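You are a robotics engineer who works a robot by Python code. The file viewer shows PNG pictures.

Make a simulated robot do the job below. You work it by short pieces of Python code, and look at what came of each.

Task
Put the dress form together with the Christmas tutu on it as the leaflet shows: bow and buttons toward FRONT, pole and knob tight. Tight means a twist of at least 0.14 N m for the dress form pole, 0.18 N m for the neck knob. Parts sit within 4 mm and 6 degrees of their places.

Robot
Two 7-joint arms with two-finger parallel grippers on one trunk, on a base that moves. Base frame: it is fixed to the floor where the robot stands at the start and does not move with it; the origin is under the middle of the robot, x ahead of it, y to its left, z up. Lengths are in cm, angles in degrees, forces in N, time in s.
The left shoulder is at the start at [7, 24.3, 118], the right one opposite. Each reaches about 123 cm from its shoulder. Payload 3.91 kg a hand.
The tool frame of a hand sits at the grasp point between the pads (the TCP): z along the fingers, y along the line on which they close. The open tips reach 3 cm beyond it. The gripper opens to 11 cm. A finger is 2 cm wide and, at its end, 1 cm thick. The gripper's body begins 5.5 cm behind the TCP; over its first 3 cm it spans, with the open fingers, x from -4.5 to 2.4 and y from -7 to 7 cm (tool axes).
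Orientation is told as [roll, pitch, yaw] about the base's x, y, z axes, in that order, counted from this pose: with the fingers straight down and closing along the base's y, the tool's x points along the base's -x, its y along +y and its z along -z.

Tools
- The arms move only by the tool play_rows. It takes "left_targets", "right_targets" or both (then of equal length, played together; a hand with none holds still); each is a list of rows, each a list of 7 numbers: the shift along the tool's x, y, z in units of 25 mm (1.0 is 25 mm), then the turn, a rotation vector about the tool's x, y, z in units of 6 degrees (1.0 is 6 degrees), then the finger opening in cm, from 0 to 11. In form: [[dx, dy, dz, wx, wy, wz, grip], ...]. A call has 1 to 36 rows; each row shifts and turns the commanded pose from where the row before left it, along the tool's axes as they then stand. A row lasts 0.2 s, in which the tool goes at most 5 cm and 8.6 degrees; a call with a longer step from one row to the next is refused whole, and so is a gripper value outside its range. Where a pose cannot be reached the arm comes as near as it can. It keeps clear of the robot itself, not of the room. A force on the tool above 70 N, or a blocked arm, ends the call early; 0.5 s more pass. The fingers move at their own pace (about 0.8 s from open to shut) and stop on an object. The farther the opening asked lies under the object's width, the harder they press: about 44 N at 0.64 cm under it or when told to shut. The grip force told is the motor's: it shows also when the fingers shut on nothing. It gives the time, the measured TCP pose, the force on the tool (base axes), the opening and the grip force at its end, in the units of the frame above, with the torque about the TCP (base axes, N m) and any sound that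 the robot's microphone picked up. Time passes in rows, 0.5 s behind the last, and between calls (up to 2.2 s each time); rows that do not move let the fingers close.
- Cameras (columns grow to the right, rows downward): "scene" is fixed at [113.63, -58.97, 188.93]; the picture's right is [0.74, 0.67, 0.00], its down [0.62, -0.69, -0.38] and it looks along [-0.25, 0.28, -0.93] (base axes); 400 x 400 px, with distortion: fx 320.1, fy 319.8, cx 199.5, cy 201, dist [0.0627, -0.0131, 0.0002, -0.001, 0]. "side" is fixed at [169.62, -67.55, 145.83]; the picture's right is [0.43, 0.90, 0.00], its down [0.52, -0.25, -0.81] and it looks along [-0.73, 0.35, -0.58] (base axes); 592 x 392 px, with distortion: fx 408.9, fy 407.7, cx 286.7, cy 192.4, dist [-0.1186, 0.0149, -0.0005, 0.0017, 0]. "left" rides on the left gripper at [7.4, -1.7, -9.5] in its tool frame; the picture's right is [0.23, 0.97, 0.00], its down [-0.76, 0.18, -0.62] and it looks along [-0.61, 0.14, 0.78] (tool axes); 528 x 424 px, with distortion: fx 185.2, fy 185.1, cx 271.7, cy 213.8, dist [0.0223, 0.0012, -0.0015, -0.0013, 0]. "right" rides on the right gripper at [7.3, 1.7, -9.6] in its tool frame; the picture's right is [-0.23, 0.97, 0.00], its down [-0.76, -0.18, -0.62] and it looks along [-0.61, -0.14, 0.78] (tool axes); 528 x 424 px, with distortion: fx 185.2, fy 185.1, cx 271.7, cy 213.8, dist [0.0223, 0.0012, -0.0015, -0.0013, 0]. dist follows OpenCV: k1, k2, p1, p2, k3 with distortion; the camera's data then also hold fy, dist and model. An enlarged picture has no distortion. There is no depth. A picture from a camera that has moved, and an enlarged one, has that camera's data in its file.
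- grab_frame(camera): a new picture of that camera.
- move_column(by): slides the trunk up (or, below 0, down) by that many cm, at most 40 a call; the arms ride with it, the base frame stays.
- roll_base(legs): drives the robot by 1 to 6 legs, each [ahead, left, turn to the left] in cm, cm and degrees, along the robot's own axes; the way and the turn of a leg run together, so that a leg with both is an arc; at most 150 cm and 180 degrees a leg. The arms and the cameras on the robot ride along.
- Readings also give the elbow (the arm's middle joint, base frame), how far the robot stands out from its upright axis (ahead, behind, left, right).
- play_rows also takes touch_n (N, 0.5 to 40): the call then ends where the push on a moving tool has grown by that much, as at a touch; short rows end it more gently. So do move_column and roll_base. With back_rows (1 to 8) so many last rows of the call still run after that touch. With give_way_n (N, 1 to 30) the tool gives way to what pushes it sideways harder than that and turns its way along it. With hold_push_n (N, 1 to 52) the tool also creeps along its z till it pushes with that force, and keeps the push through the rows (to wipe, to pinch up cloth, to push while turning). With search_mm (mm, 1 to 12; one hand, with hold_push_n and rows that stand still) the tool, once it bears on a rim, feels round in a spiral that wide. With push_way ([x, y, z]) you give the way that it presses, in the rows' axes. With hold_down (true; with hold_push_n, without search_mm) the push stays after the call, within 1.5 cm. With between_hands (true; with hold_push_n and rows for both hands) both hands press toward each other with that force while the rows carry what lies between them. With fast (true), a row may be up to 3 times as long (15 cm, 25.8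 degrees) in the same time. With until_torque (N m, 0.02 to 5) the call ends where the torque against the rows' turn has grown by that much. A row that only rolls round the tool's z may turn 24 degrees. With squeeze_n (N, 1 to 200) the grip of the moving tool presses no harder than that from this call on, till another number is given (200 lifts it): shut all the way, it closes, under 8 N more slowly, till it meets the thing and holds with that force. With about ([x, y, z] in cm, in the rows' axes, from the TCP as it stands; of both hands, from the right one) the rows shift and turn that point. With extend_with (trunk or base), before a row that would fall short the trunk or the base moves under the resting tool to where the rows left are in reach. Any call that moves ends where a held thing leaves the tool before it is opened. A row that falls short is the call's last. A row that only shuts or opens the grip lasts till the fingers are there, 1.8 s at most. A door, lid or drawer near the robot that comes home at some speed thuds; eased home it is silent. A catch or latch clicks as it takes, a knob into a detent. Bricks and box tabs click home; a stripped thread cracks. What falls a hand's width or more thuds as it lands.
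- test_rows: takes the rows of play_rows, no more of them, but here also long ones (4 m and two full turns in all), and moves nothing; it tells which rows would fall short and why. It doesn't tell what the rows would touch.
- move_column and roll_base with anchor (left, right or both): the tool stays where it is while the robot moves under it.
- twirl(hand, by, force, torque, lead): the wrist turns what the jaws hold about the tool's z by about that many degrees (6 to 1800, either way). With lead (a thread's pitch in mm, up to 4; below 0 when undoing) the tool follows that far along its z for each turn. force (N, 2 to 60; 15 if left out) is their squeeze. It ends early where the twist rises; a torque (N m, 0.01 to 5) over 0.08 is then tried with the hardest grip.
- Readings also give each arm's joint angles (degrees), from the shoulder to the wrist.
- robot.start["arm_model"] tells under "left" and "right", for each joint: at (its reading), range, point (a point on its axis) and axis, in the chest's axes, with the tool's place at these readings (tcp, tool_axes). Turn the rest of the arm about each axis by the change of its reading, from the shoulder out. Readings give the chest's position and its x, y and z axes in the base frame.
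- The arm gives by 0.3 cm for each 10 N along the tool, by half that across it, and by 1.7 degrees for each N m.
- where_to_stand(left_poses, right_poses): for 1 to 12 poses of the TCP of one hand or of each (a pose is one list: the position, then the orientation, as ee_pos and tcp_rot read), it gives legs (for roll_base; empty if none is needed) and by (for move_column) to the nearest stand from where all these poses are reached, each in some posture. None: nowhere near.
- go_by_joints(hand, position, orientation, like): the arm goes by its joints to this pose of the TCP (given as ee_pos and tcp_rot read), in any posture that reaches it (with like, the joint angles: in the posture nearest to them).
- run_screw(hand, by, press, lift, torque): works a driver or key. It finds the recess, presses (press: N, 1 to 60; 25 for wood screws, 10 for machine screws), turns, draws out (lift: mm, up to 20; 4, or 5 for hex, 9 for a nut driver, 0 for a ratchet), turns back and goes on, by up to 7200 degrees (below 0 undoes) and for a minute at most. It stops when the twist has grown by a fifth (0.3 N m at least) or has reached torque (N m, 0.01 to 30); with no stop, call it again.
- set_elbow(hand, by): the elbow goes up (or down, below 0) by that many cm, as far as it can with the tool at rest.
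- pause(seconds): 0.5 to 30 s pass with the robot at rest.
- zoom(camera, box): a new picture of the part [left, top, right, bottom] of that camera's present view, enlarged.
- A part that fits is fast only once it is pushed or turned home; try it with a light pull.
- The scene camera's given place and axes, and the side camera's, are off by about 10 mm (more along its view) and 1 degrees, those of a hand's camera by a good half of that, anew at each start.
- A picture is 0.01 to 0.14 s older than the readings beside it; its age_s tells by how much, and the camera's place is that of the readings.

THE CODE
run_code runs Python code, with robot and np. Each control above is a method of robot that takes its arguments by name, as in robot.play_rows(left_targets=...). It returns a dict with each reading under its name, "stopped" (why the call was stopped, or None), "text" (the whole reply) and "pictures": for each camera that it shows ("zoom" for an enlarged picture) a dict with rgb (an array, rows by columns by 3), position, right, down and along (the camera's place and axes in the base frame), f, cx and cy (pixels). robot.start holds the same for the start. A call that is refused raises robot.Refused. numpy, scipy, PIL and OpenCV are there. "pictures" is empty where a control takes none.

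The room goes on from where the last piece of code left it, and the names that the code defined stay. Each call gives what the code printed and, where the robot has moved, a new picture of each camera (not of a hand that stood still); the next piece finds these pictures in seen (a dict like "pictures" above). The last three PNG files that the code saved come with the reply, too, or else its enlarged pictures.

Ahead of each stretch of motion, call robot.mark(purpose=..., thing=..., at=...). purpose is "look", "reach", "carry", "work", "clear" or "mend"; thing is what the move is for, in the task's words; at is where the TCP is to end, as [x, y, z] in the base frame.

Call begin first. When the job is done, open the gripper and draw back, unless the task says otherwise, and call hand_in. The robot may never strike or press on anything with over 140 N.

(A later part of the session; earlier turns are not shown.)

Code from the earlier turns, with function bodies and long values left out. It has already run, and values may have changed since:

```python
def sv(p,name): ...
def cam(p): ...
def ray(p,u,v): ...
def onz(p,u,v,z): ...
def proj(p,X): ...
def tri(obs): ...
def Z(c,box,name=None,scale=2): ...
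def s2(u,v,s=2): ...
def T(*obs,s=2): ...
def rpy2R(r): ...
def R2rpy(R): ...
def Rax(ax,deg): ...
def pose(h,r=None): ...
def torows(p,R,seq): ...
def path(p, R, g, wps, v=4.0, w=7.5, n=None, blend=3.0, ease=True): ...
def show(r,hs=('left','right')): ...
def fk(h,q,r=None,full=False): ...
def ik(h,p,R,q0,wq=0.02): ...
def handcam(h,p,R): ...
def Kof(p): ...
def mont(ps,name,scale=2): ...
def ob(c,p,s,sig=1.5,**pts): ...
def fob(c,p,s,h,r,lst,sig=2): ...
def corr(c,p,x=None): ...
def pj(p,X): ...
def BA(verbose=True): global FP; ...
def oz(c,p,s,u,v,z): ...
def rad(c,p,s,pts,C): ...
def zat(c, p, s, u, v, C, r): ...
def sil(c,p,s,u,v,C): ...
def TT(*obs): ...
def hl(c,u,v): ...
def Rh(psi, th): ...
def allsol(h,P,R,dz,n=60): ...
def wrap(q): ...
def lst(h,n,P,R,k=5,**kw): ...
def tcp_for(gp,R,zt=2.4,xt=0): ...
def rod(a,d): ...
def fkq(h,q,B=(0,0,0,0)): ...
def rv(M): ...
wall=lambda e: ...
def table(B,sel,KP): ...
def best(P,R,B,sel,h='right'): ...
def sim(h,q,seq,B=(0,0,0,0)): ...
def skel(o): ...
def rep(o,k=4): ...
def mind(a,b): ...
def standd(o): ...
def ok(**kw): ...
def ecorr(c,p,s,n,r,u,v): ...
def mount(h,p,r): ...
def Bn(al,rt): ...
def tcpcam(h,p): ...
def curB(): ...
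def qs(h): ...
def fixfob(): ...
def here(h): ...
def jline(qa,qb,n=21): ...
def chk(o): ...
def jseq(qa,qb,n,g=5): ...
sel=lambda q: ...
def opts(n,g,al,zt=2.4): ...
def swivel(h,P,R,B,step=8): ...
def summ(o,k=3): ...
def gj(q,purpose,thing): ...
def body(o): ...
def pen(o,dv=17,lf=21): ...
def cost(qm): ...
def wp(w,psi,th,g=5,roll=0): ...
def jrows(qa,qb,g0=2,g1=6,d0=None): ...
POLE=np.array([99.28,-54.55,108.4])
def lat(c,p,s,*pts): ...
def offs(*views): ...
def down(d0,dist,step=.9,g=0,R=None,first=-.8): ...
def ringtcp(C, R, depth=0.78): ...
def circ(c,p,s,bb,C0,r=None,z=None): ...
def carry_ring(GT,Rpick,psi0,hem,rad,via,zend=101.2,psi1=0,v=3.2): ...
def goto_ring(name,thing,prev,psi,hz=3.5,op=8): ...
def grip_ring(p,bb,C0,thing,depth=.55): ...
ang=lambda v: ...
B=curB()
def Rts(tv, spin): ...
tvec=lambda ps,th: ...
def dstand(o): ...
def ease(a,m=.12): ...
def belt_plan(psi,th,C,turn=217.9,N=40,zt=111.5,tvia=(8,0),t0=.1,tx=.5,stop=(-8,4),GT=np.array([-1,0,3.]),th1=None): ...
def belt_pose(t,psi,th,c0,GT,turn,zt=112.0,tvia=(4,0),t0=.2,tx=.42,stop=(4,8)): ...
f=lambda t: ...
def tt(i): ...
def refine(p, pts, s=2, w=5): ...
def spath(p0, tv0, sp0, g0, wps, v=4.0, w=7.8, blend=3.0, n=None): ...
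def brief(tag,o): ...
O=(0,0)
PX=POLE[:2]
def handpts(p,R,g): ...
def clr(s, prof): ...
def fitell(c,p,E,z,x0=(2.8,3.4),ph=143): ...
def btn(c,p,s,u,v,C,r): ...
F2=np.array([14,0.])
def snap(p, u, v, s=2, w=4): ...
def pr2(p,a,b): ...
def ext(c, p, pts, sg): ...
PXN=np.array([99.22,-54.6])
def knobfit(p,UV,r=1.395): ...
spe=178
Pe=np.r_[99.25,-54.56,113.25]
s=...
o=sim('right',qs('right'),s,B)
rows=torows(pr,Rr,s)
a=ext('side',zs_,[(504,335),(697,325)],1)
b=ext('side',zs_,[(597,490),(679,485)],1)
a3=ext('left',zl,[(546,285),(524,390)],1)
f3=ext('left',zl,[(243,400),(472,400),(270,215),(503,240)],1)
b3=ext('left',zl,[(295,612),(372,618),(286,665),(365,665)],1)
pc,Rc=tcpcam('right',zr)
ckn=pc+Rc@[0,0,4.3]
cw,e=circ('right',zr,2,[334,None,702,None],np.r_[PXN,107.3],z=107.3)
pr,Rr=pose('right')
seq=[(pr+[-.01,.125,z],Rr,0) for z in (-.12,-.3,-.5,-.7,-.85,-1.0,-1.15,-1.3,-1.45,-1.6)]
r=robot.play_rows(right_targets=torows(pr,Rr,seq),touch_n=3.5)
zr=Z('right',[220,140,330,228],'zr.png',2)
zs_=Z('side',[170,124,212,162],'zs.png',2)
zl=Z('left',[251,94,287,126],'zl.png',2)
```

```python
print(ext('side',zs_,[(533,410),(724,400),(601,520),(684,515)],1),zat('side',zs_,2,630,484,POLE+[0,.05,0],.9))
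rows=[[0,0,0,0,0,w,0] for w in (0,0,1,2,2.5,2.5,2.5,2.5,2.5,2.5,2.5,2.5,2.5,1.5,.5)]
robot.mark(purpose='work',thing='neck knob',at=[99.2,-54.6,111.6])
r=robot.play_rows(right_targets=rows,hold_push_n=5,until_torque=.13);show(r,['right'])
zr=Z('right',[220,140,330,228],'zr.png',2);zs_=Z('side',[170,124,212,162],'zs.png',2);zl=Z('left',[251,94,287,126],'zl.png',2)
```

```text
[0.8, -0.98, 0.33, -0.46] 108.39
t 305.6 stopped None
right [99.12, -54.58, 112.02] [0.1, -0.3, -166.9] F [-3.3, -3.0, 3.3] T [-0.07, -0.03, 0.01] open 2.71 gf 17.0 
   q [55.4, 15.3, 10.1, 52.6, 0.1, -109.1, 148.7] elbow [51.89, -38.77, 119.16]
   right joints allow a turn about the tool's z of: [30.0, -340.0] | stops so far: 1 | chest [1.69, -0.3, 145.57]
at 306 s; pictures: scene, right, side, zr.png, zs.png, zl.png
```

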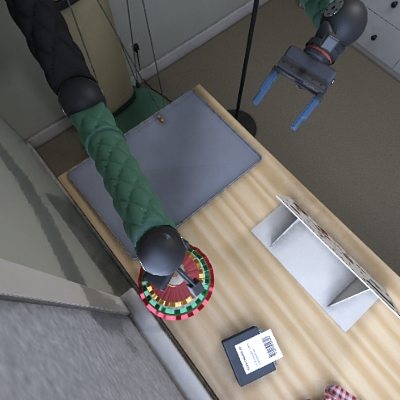

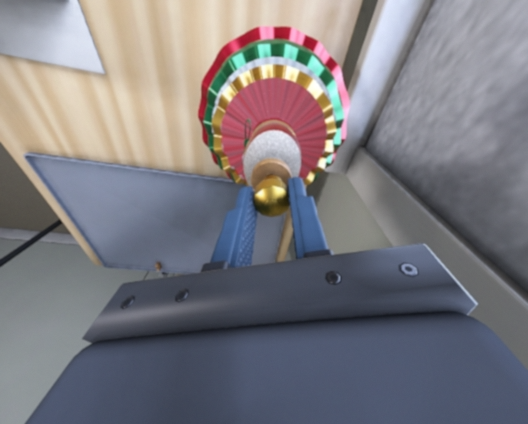

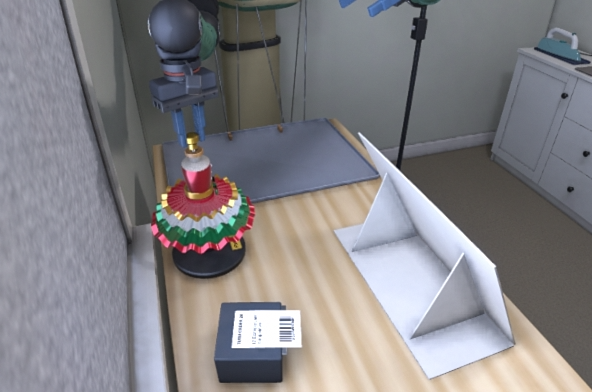

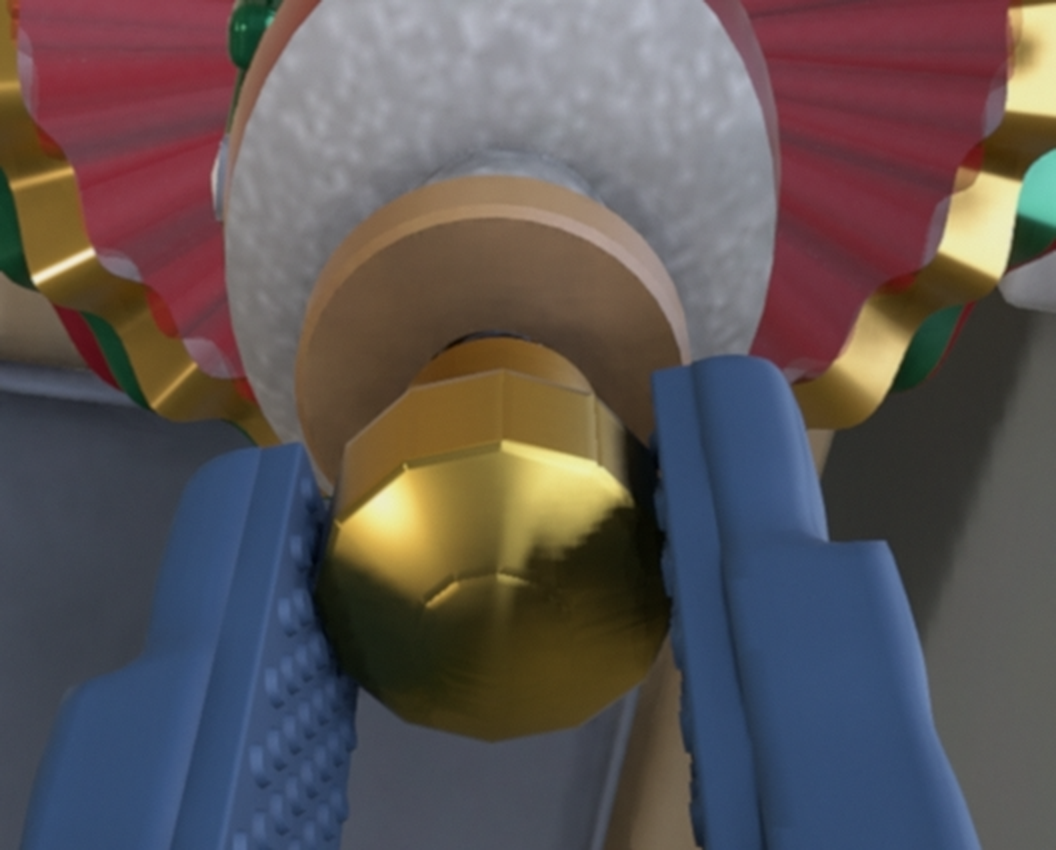

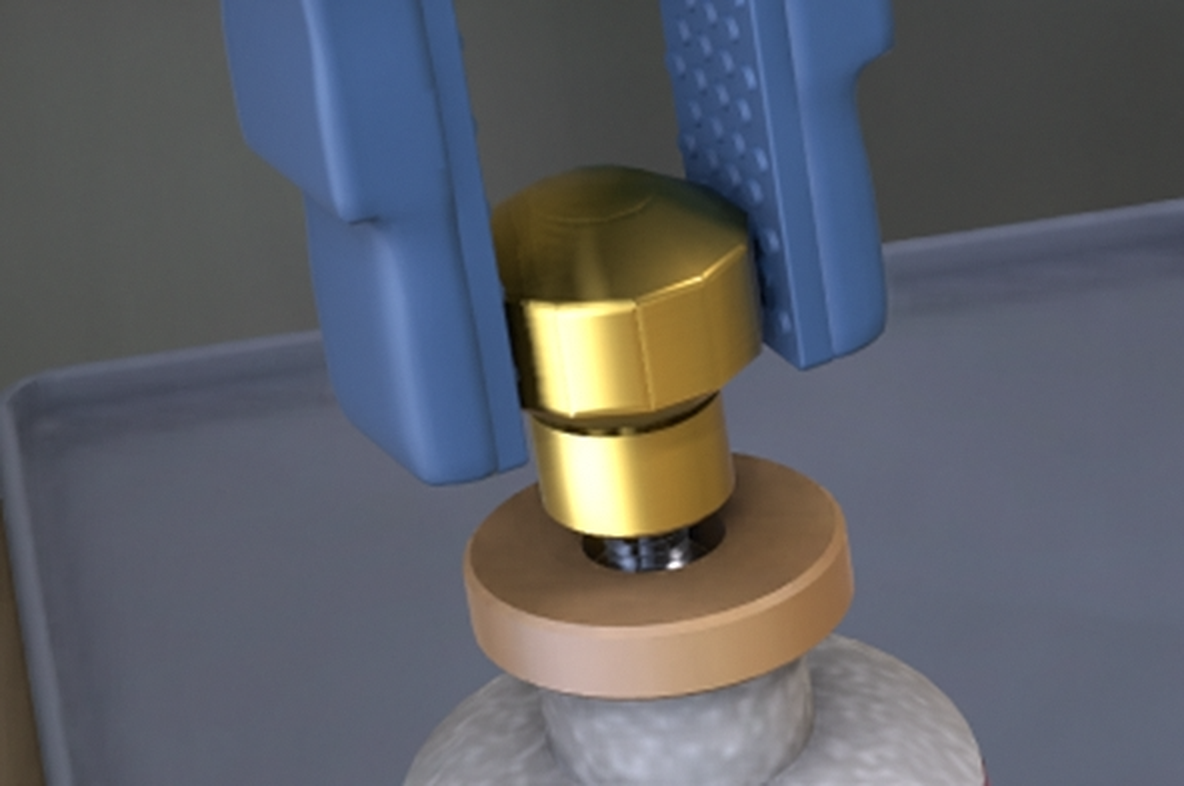

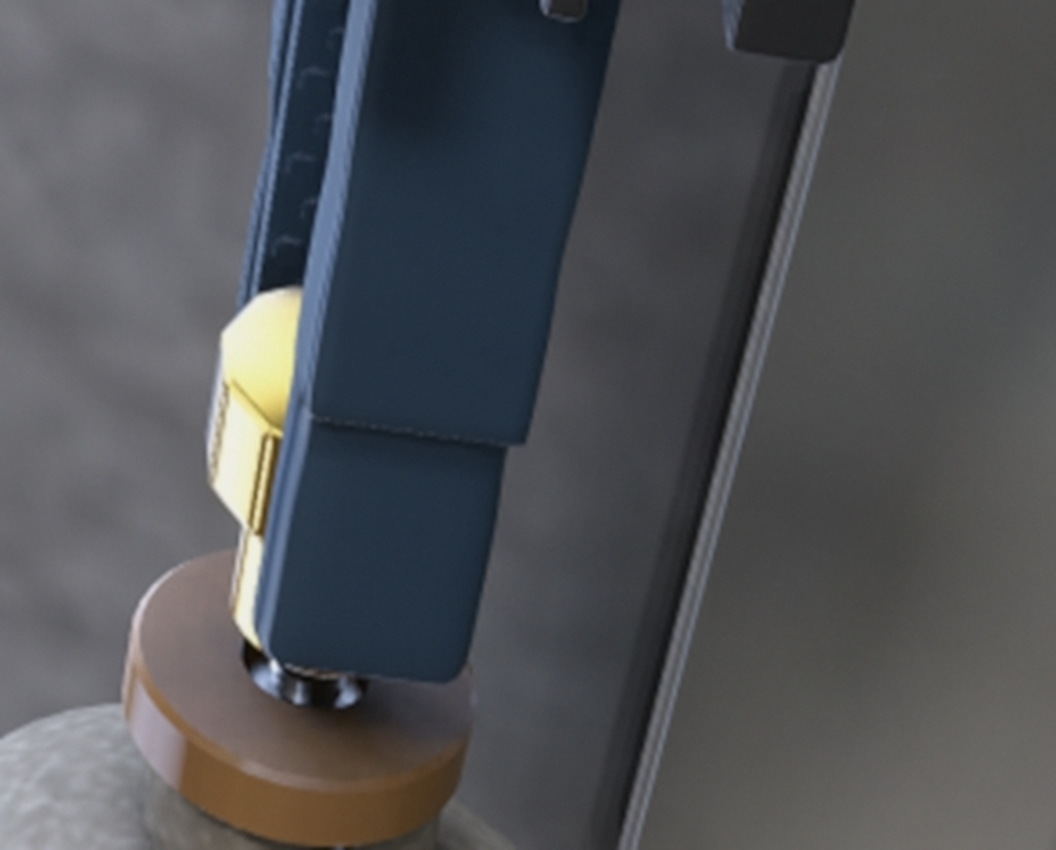

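```python
pr,Rr=pose('right')
r=robot.play_rows(right_targets=torows(pr,Rr,[(pr+[-.05,-.045,.05],Rr,0)]),squeeze_n=200);show(r,['right'])
r=robot.twirl(hand='right',by=1800,force=15,torque=.26,lead=1.25);show(r,['right'])
zr=Z('right',[220,140,330,228],'zr.png',2);zs_=Z('side',[170,124,212,162],'zs.png',2);zl=Z('left',[215,95,305,185],'zl.png',2)
```

```text
t 306.1 stopped None
right [99.11, -54.58, 112.02] [0.1, -0.3, -166.9] F [-3.2, -2.7, 3.2] T [-0.01, -0.01, -0.01] open 2.68 gf 42.4 
   q [55.4, 15.3, 10.1, 52.7, 0.1, -109.1, 148.7] elbow [51.89, -38.77, 119.16]
   right joints allow a turn about the tool's z of: [30.0, -340.0] | stops so far: 1 | chest [1.7, -0.27, 145.56]
t 373.7 stopped None
right [99.27, -54.58, 111.93] [-0.7, 0.0, -177.9] F [-0.4, -0.5, -0.9] T [-0.02, 0.0, 0.02] open 4.22 gf 0.1 
   q [58.8, 6.4, 30.2, 52.7, -22.6, -107.1, 149.0] elbow [54.65, -32.23, 120.65]
   stops so far: 1 | fingers rolled: 1090.0 | strokes: 7 | chest [1.74, -0.36, 145.44]
at 374 s; pictures: scene, right, side, zr.png, zs.png, zl.png
```

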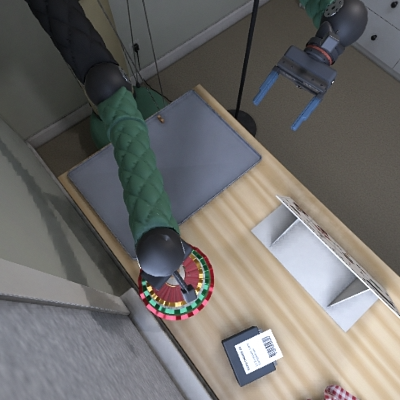

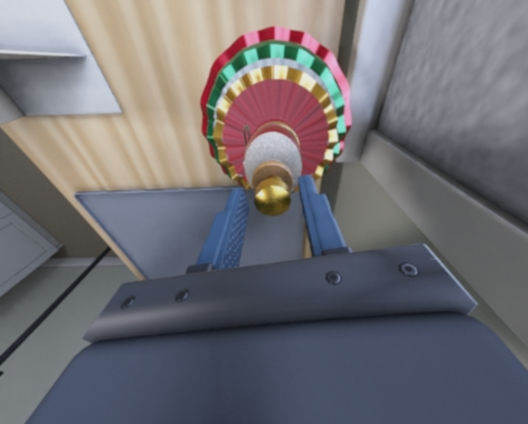

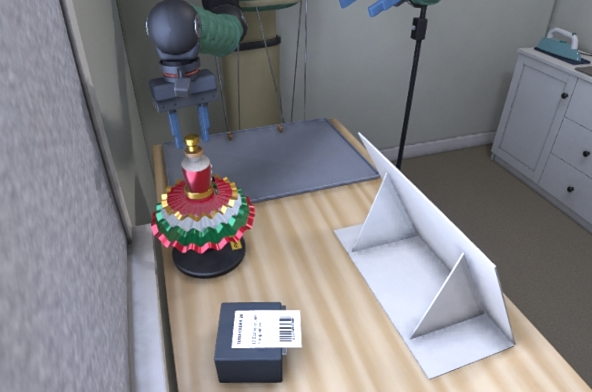

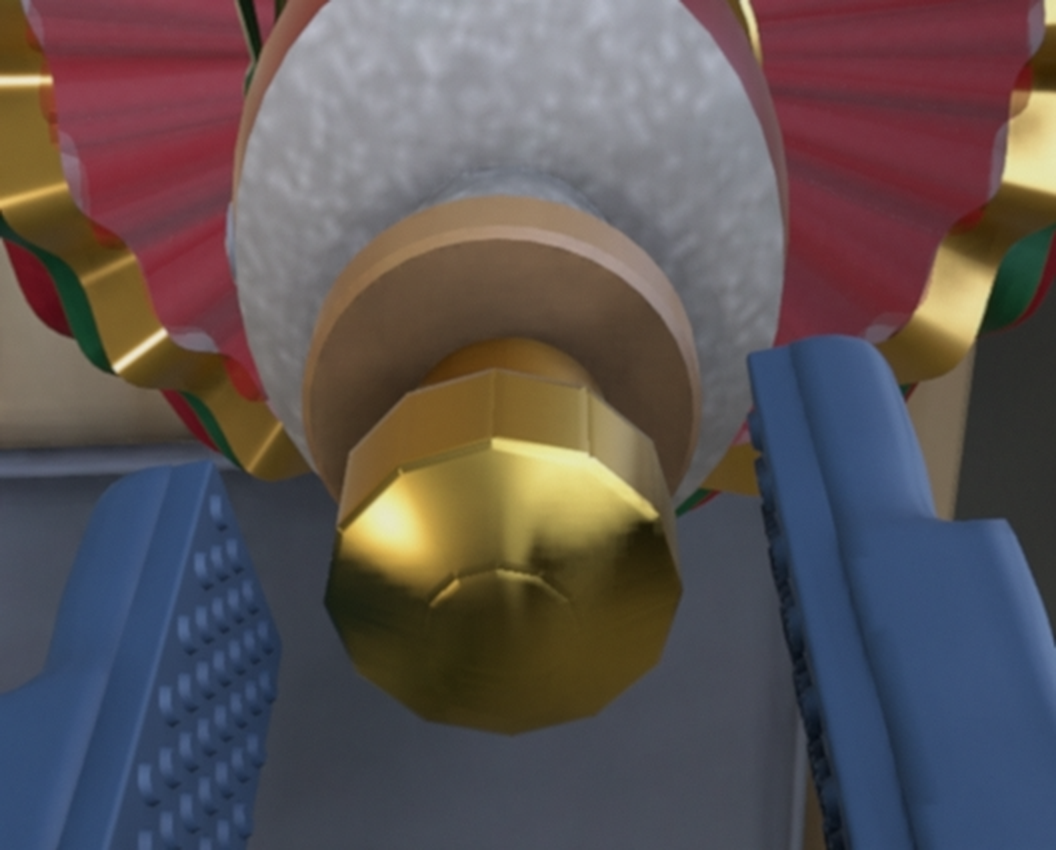

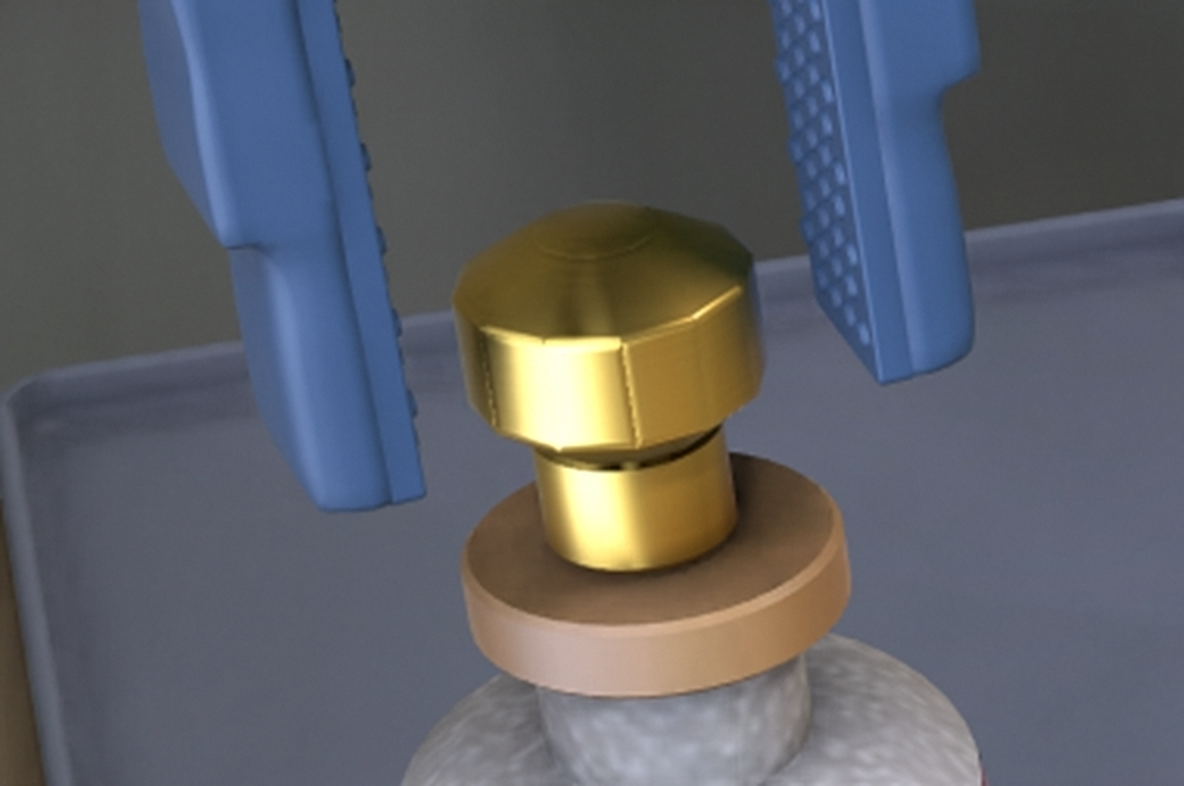

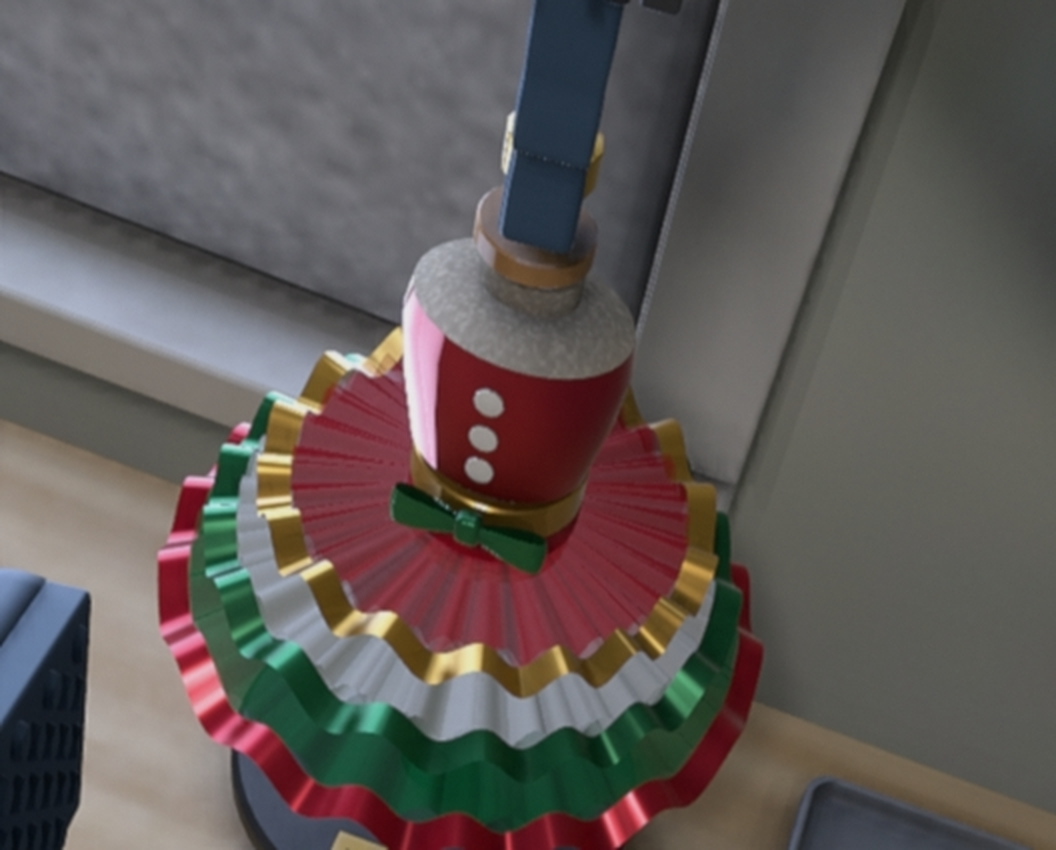

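```python
r=robot.twirl(hand='right',by=900,force=15,torque=.26,lead=1.25);show(r,['right'])
zr=Z('right',[220,140,330,228],'zr.png',2);zs_=Z('side',[170,124,212,162],'zs.png',2);zl=Z('left',[215,95,305,185],'zl.png',2)
```

```text
t 408.0 stopped the twist at the wrist rose to the torque asked for
right [99.14, -54.6, 111.94] [-0.2, 0.7, -90.3] F [-0.3, -0.5, -0.1] T [-0.01, -0.01, -0.02] open 4.28 gf 0.1 
   q [56.2, 11.9, 17.9, 52.9, -8.1, -109.0, 68.0] elbow [52.81, -36.4, 119.12]
   stops so far: 1 | fingers rolled: 271.0 | strokes: 4 | stopped: the twist at the wrist rose to the torque asked for | chest [1.74, -0.39, 145.44]
at 408 s; pictures: scene, right, side, zr.png, zs.png, zl.png
```

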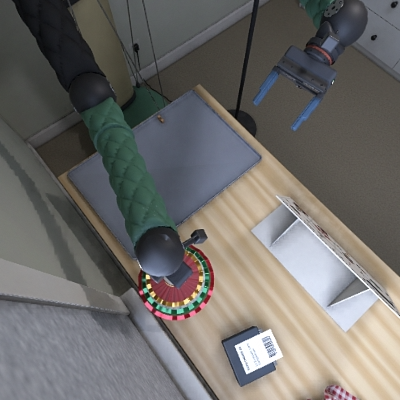

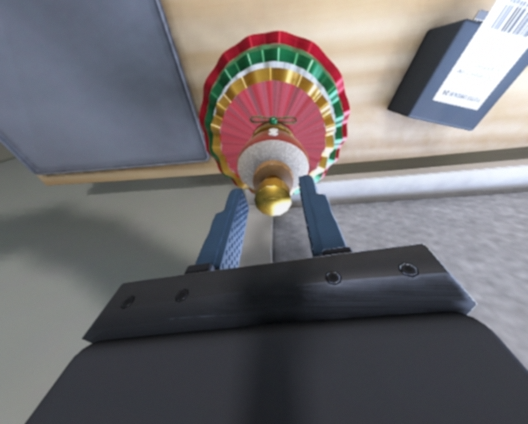

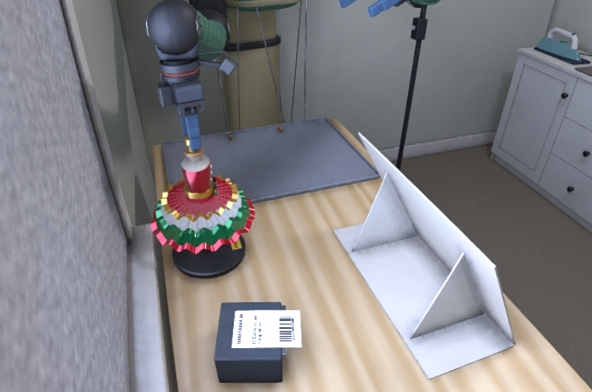

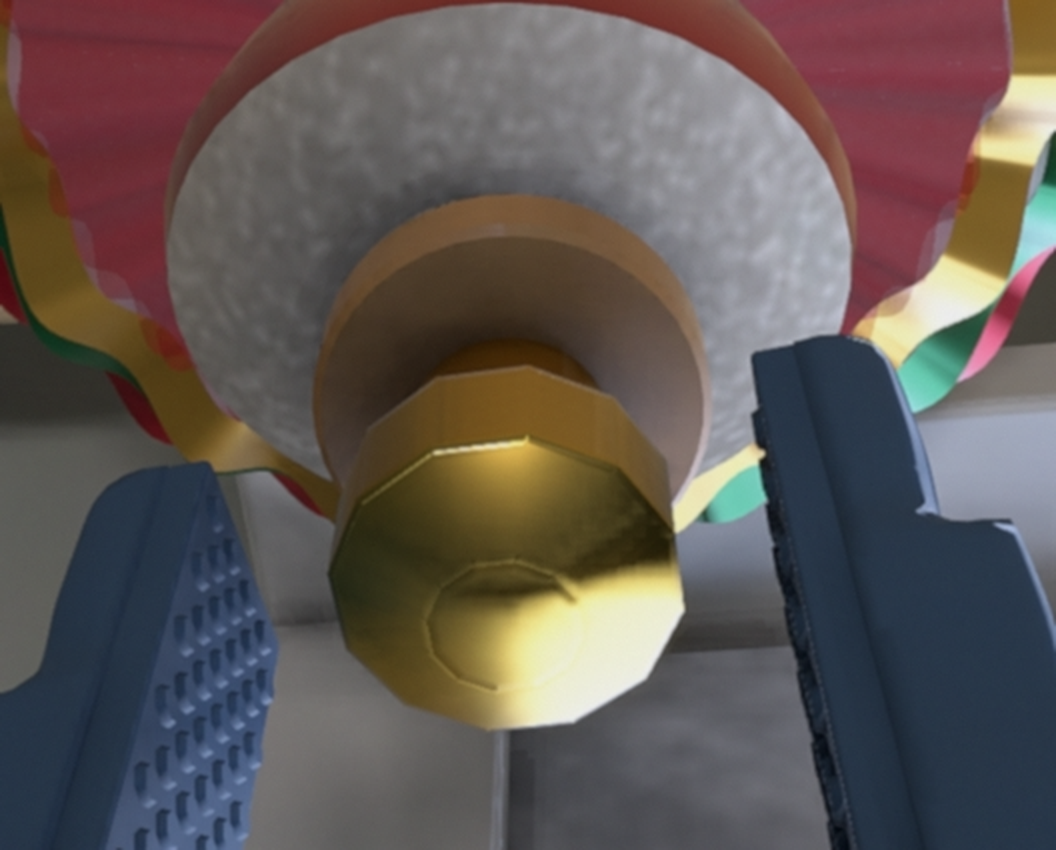

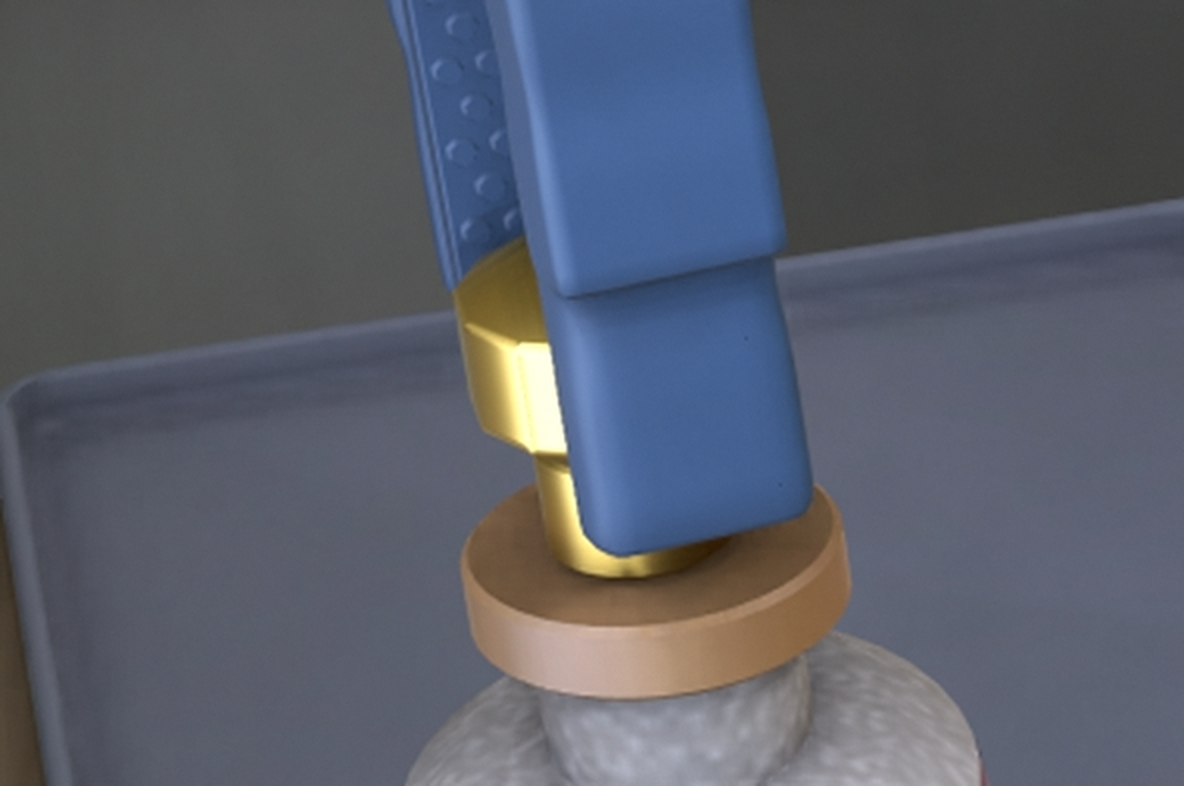

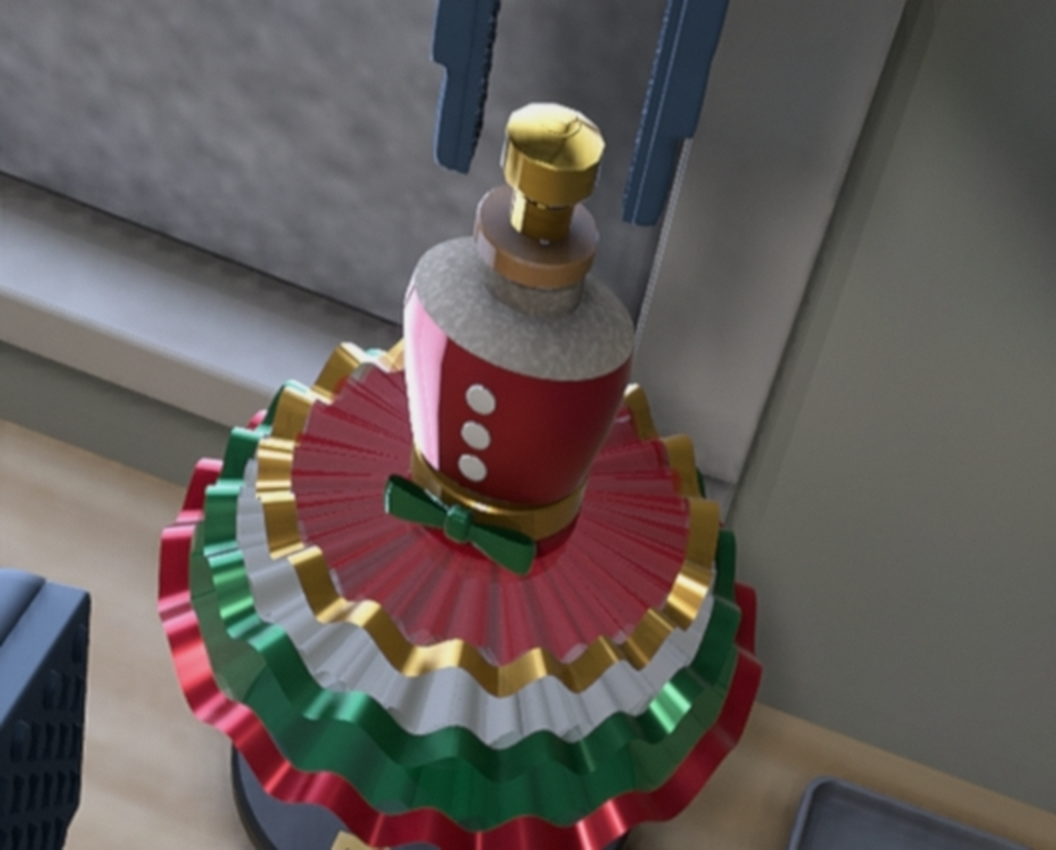

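```python
zl=Z('left',[222,118,292,202],'zl.png',2);zr=Z('right',[215,90,335,186],'zr.png',2);zs_=Z('side',[205,222,255,262],'zs.png',2);print(zl['rgb'].shape)
```

```text
(425, 528, 3)
at 408 s; pictures: zl.png, zr.png, zs.png
```

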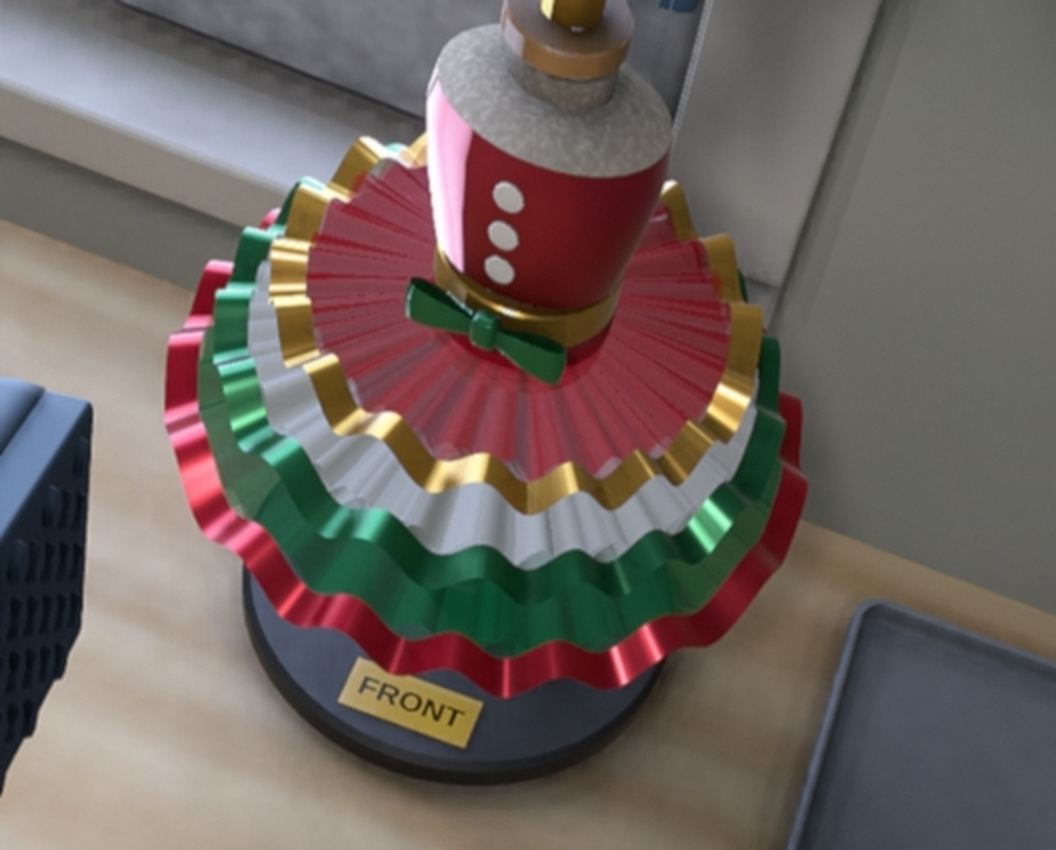

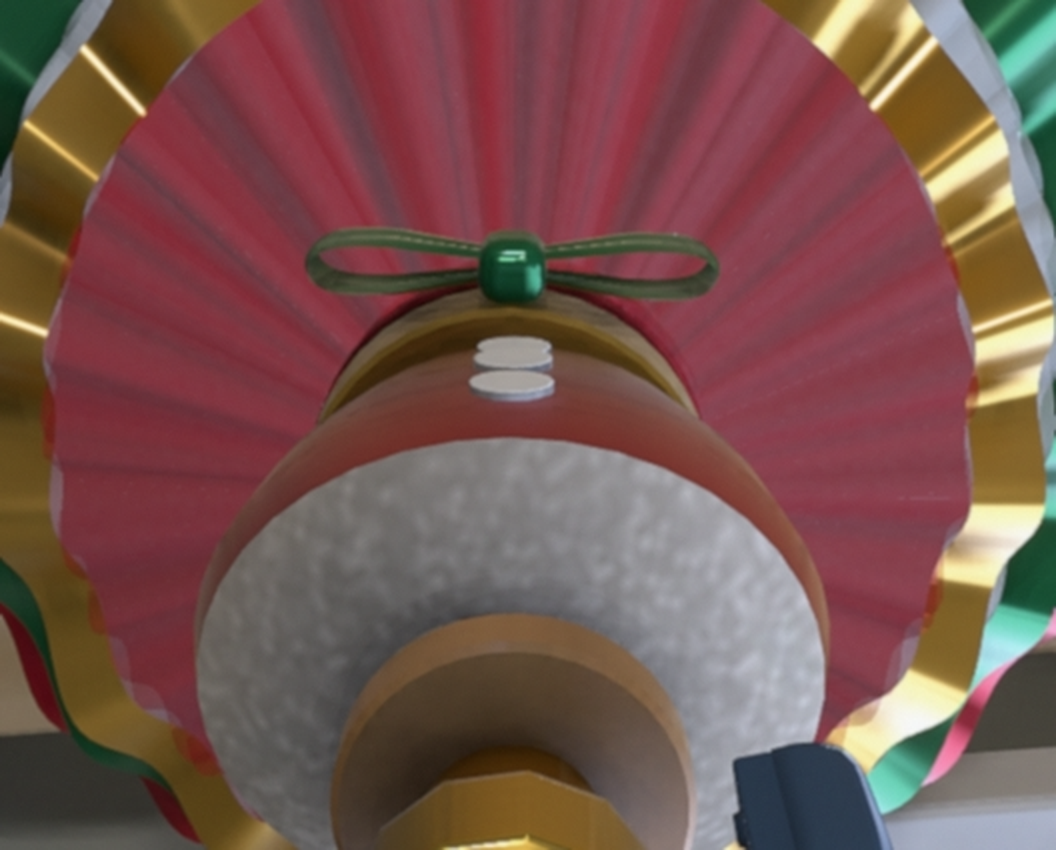

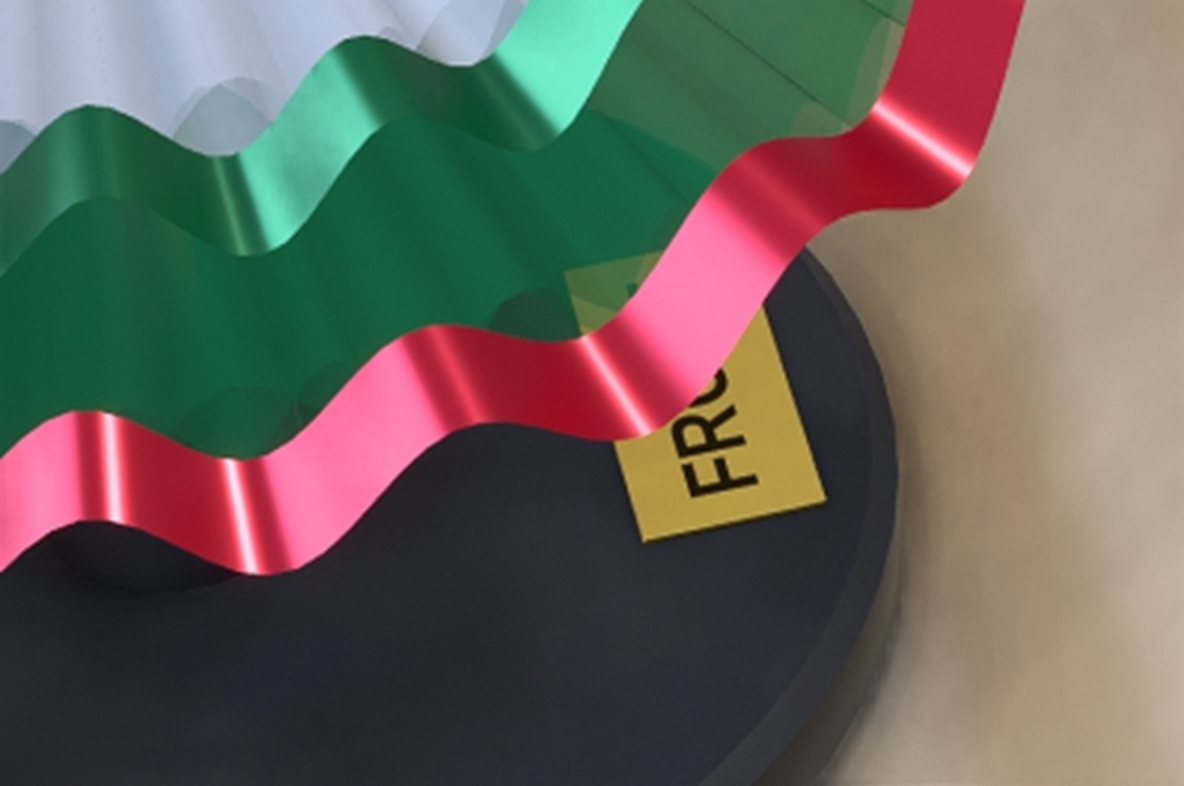

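```python
L=[oz('left',zl,2,u,v,81.75) for u,v in((357,657),(484,702),(466,749),(338,700))]
print('label normal (left)',(ang(L[0]-L[1]+L[3]-L[2])+90)%360,'centre',ang(np.mean(L,0)-POLE))
Ti,Fi,Fo=[oz('side',zs_,2,u,v,81.75) for u,v in((564,270),(643,540),(826,498))];print('label (side)',ang(Fi-Ti)+90,Ti.round(2),Fi.round(2),Fo.round(2))
A_=oz('right',zr,2,306,264,98.6);B_=oz('right',zr,2,720,269,98.6);print('bow (right)',(ang(B_-A_)+90)%360)
A_=oz('left',zl,2,410,281,98.95);B_=oz('left',zl,2,567,349,98.95);print('bow (left)',(ang(A_-B_)+90)%360)
E5=refine(zr,[(235,790),(205,735),(197,665),(215,595),(265,528),(340,475),(430,445),(515,437),(600,446),(690,479),(765,535),(812,605),(826,675),(820,730)],w=2)
print('bust oval',fitell('right',zr,E5,104.45,ph=80));Cb=fitell('right',zr,E5,104.45,ph=80)[0][:2]
print('button',btn('right',zr,2,512,383,Cb,2.95),'knot',btn('right',zr,2,512,268,Cb,3.4))
```

```text
label normal (left) 81.72672170191497 centre 80.79520924797853
label (side) 81.833970322418 [ 97.48 -49.12  81.75] [102.46 -49.83  81.75] [102.72 -47.64  81.75]
bow (right) 76.3041589839878
bow (left) 78.323062195668
bust oval (array([ 99.18, -54.52,   2.86,   3.53,  77.08]), 0.006)
button (76.8, 102.74) knot (77.5, 99.09)
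at 408 s; pictures: none, as the robot has not moved
```

```python
zk0=Z('right',[220,140,330,228]);zl0=Z('left',[222,118,292,202]);zs0=Z('side',[150,125,250,215],'zs0.png',2)
UV=((528,438),(617,467),(675,535),(685,609),(648,678),(575,721),(487,729),(405,701),(346,642),(329,572),(360,499),(434,451))
ck,GK=knobfit(zk0,UV);pc,Rc=tcpcam('right',zk0)
V=np.array([oz('right',zk0,2,u,v,ck[2]) for u,v in UV]);KA0=np.mean([ang(v-ck)%30 for v in V]);print(pc,ck,GK,'knob vertex angle',[round(ang(v-ck)%30,1) for v in V])
tg=np.r_[(ck[:2]+Cb)/2,106.25];print(tg-pc)
s=path(pc,Rc,4.3,[(np.r_[tg[:2],pc[2]-1.5],Rh(82,0),8.4),(tg,Rh(77,0),8.4)],v=1.3,w=3,blend=.6)
s=[(p,R,8.4) for p,R,g in s];rows=torows(pc,Rc,s);print(len(rows),[round(p[2],1) for p,_,_ in s])
if ok(right_targets=rows):
    robot.mark(purpose='mend',thing='bust',at=tg.round(1).tolist())
    r=robot.play_rows(right_targets=rows,touch_n=4);show(r,['right'])
    zr=Z('right',[190,110,370,255],'zr.png',2);zl=Z('left',[215,95,305,185],'zl.png',2)
```

```text
[ 99.20931424 -54.46749765 111.96793459] [ 99.24 -54.58 110.05] [-0.13  0.03  1.92] knob vertex angle [10.7, 11.0, 9.5, 10.8, 10.8, 10.5, 9.8, 9.0, 7.8, 9.9, 10.3, 10.6]
[ 6.85763717e-04 -8.25023548e-02 -5.71793459e+00]
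8 [np.float64(111.8), np.float64(111.4), np.float64(110.8), np.float64(110.0), np.float64(108.7), np.float64(107.5), np.float64(106.6), np.float64(106.2)]
t 411.1 stopped None
right [99.2, -54.73, 106.05] [0.1, -0.3, -102.9] F [-0.4, -0.2, -0.8] T [0.03, 0.0, 0.0] open 8.36 gf 0.0 
   q [54.2, 10.7, 20.2, 50.5, -10.7, -103.7, 79.7] elbow [52.11, -35.56, 117.57]
   right joints allow a turn about the tool's z of: [100.0, -270.0] | stops so far: 1 | chest [1.74, -0.37, 145.44]
at 411 s; pictures: scene, right, side, zs0.png, zr.png, zl.png
```

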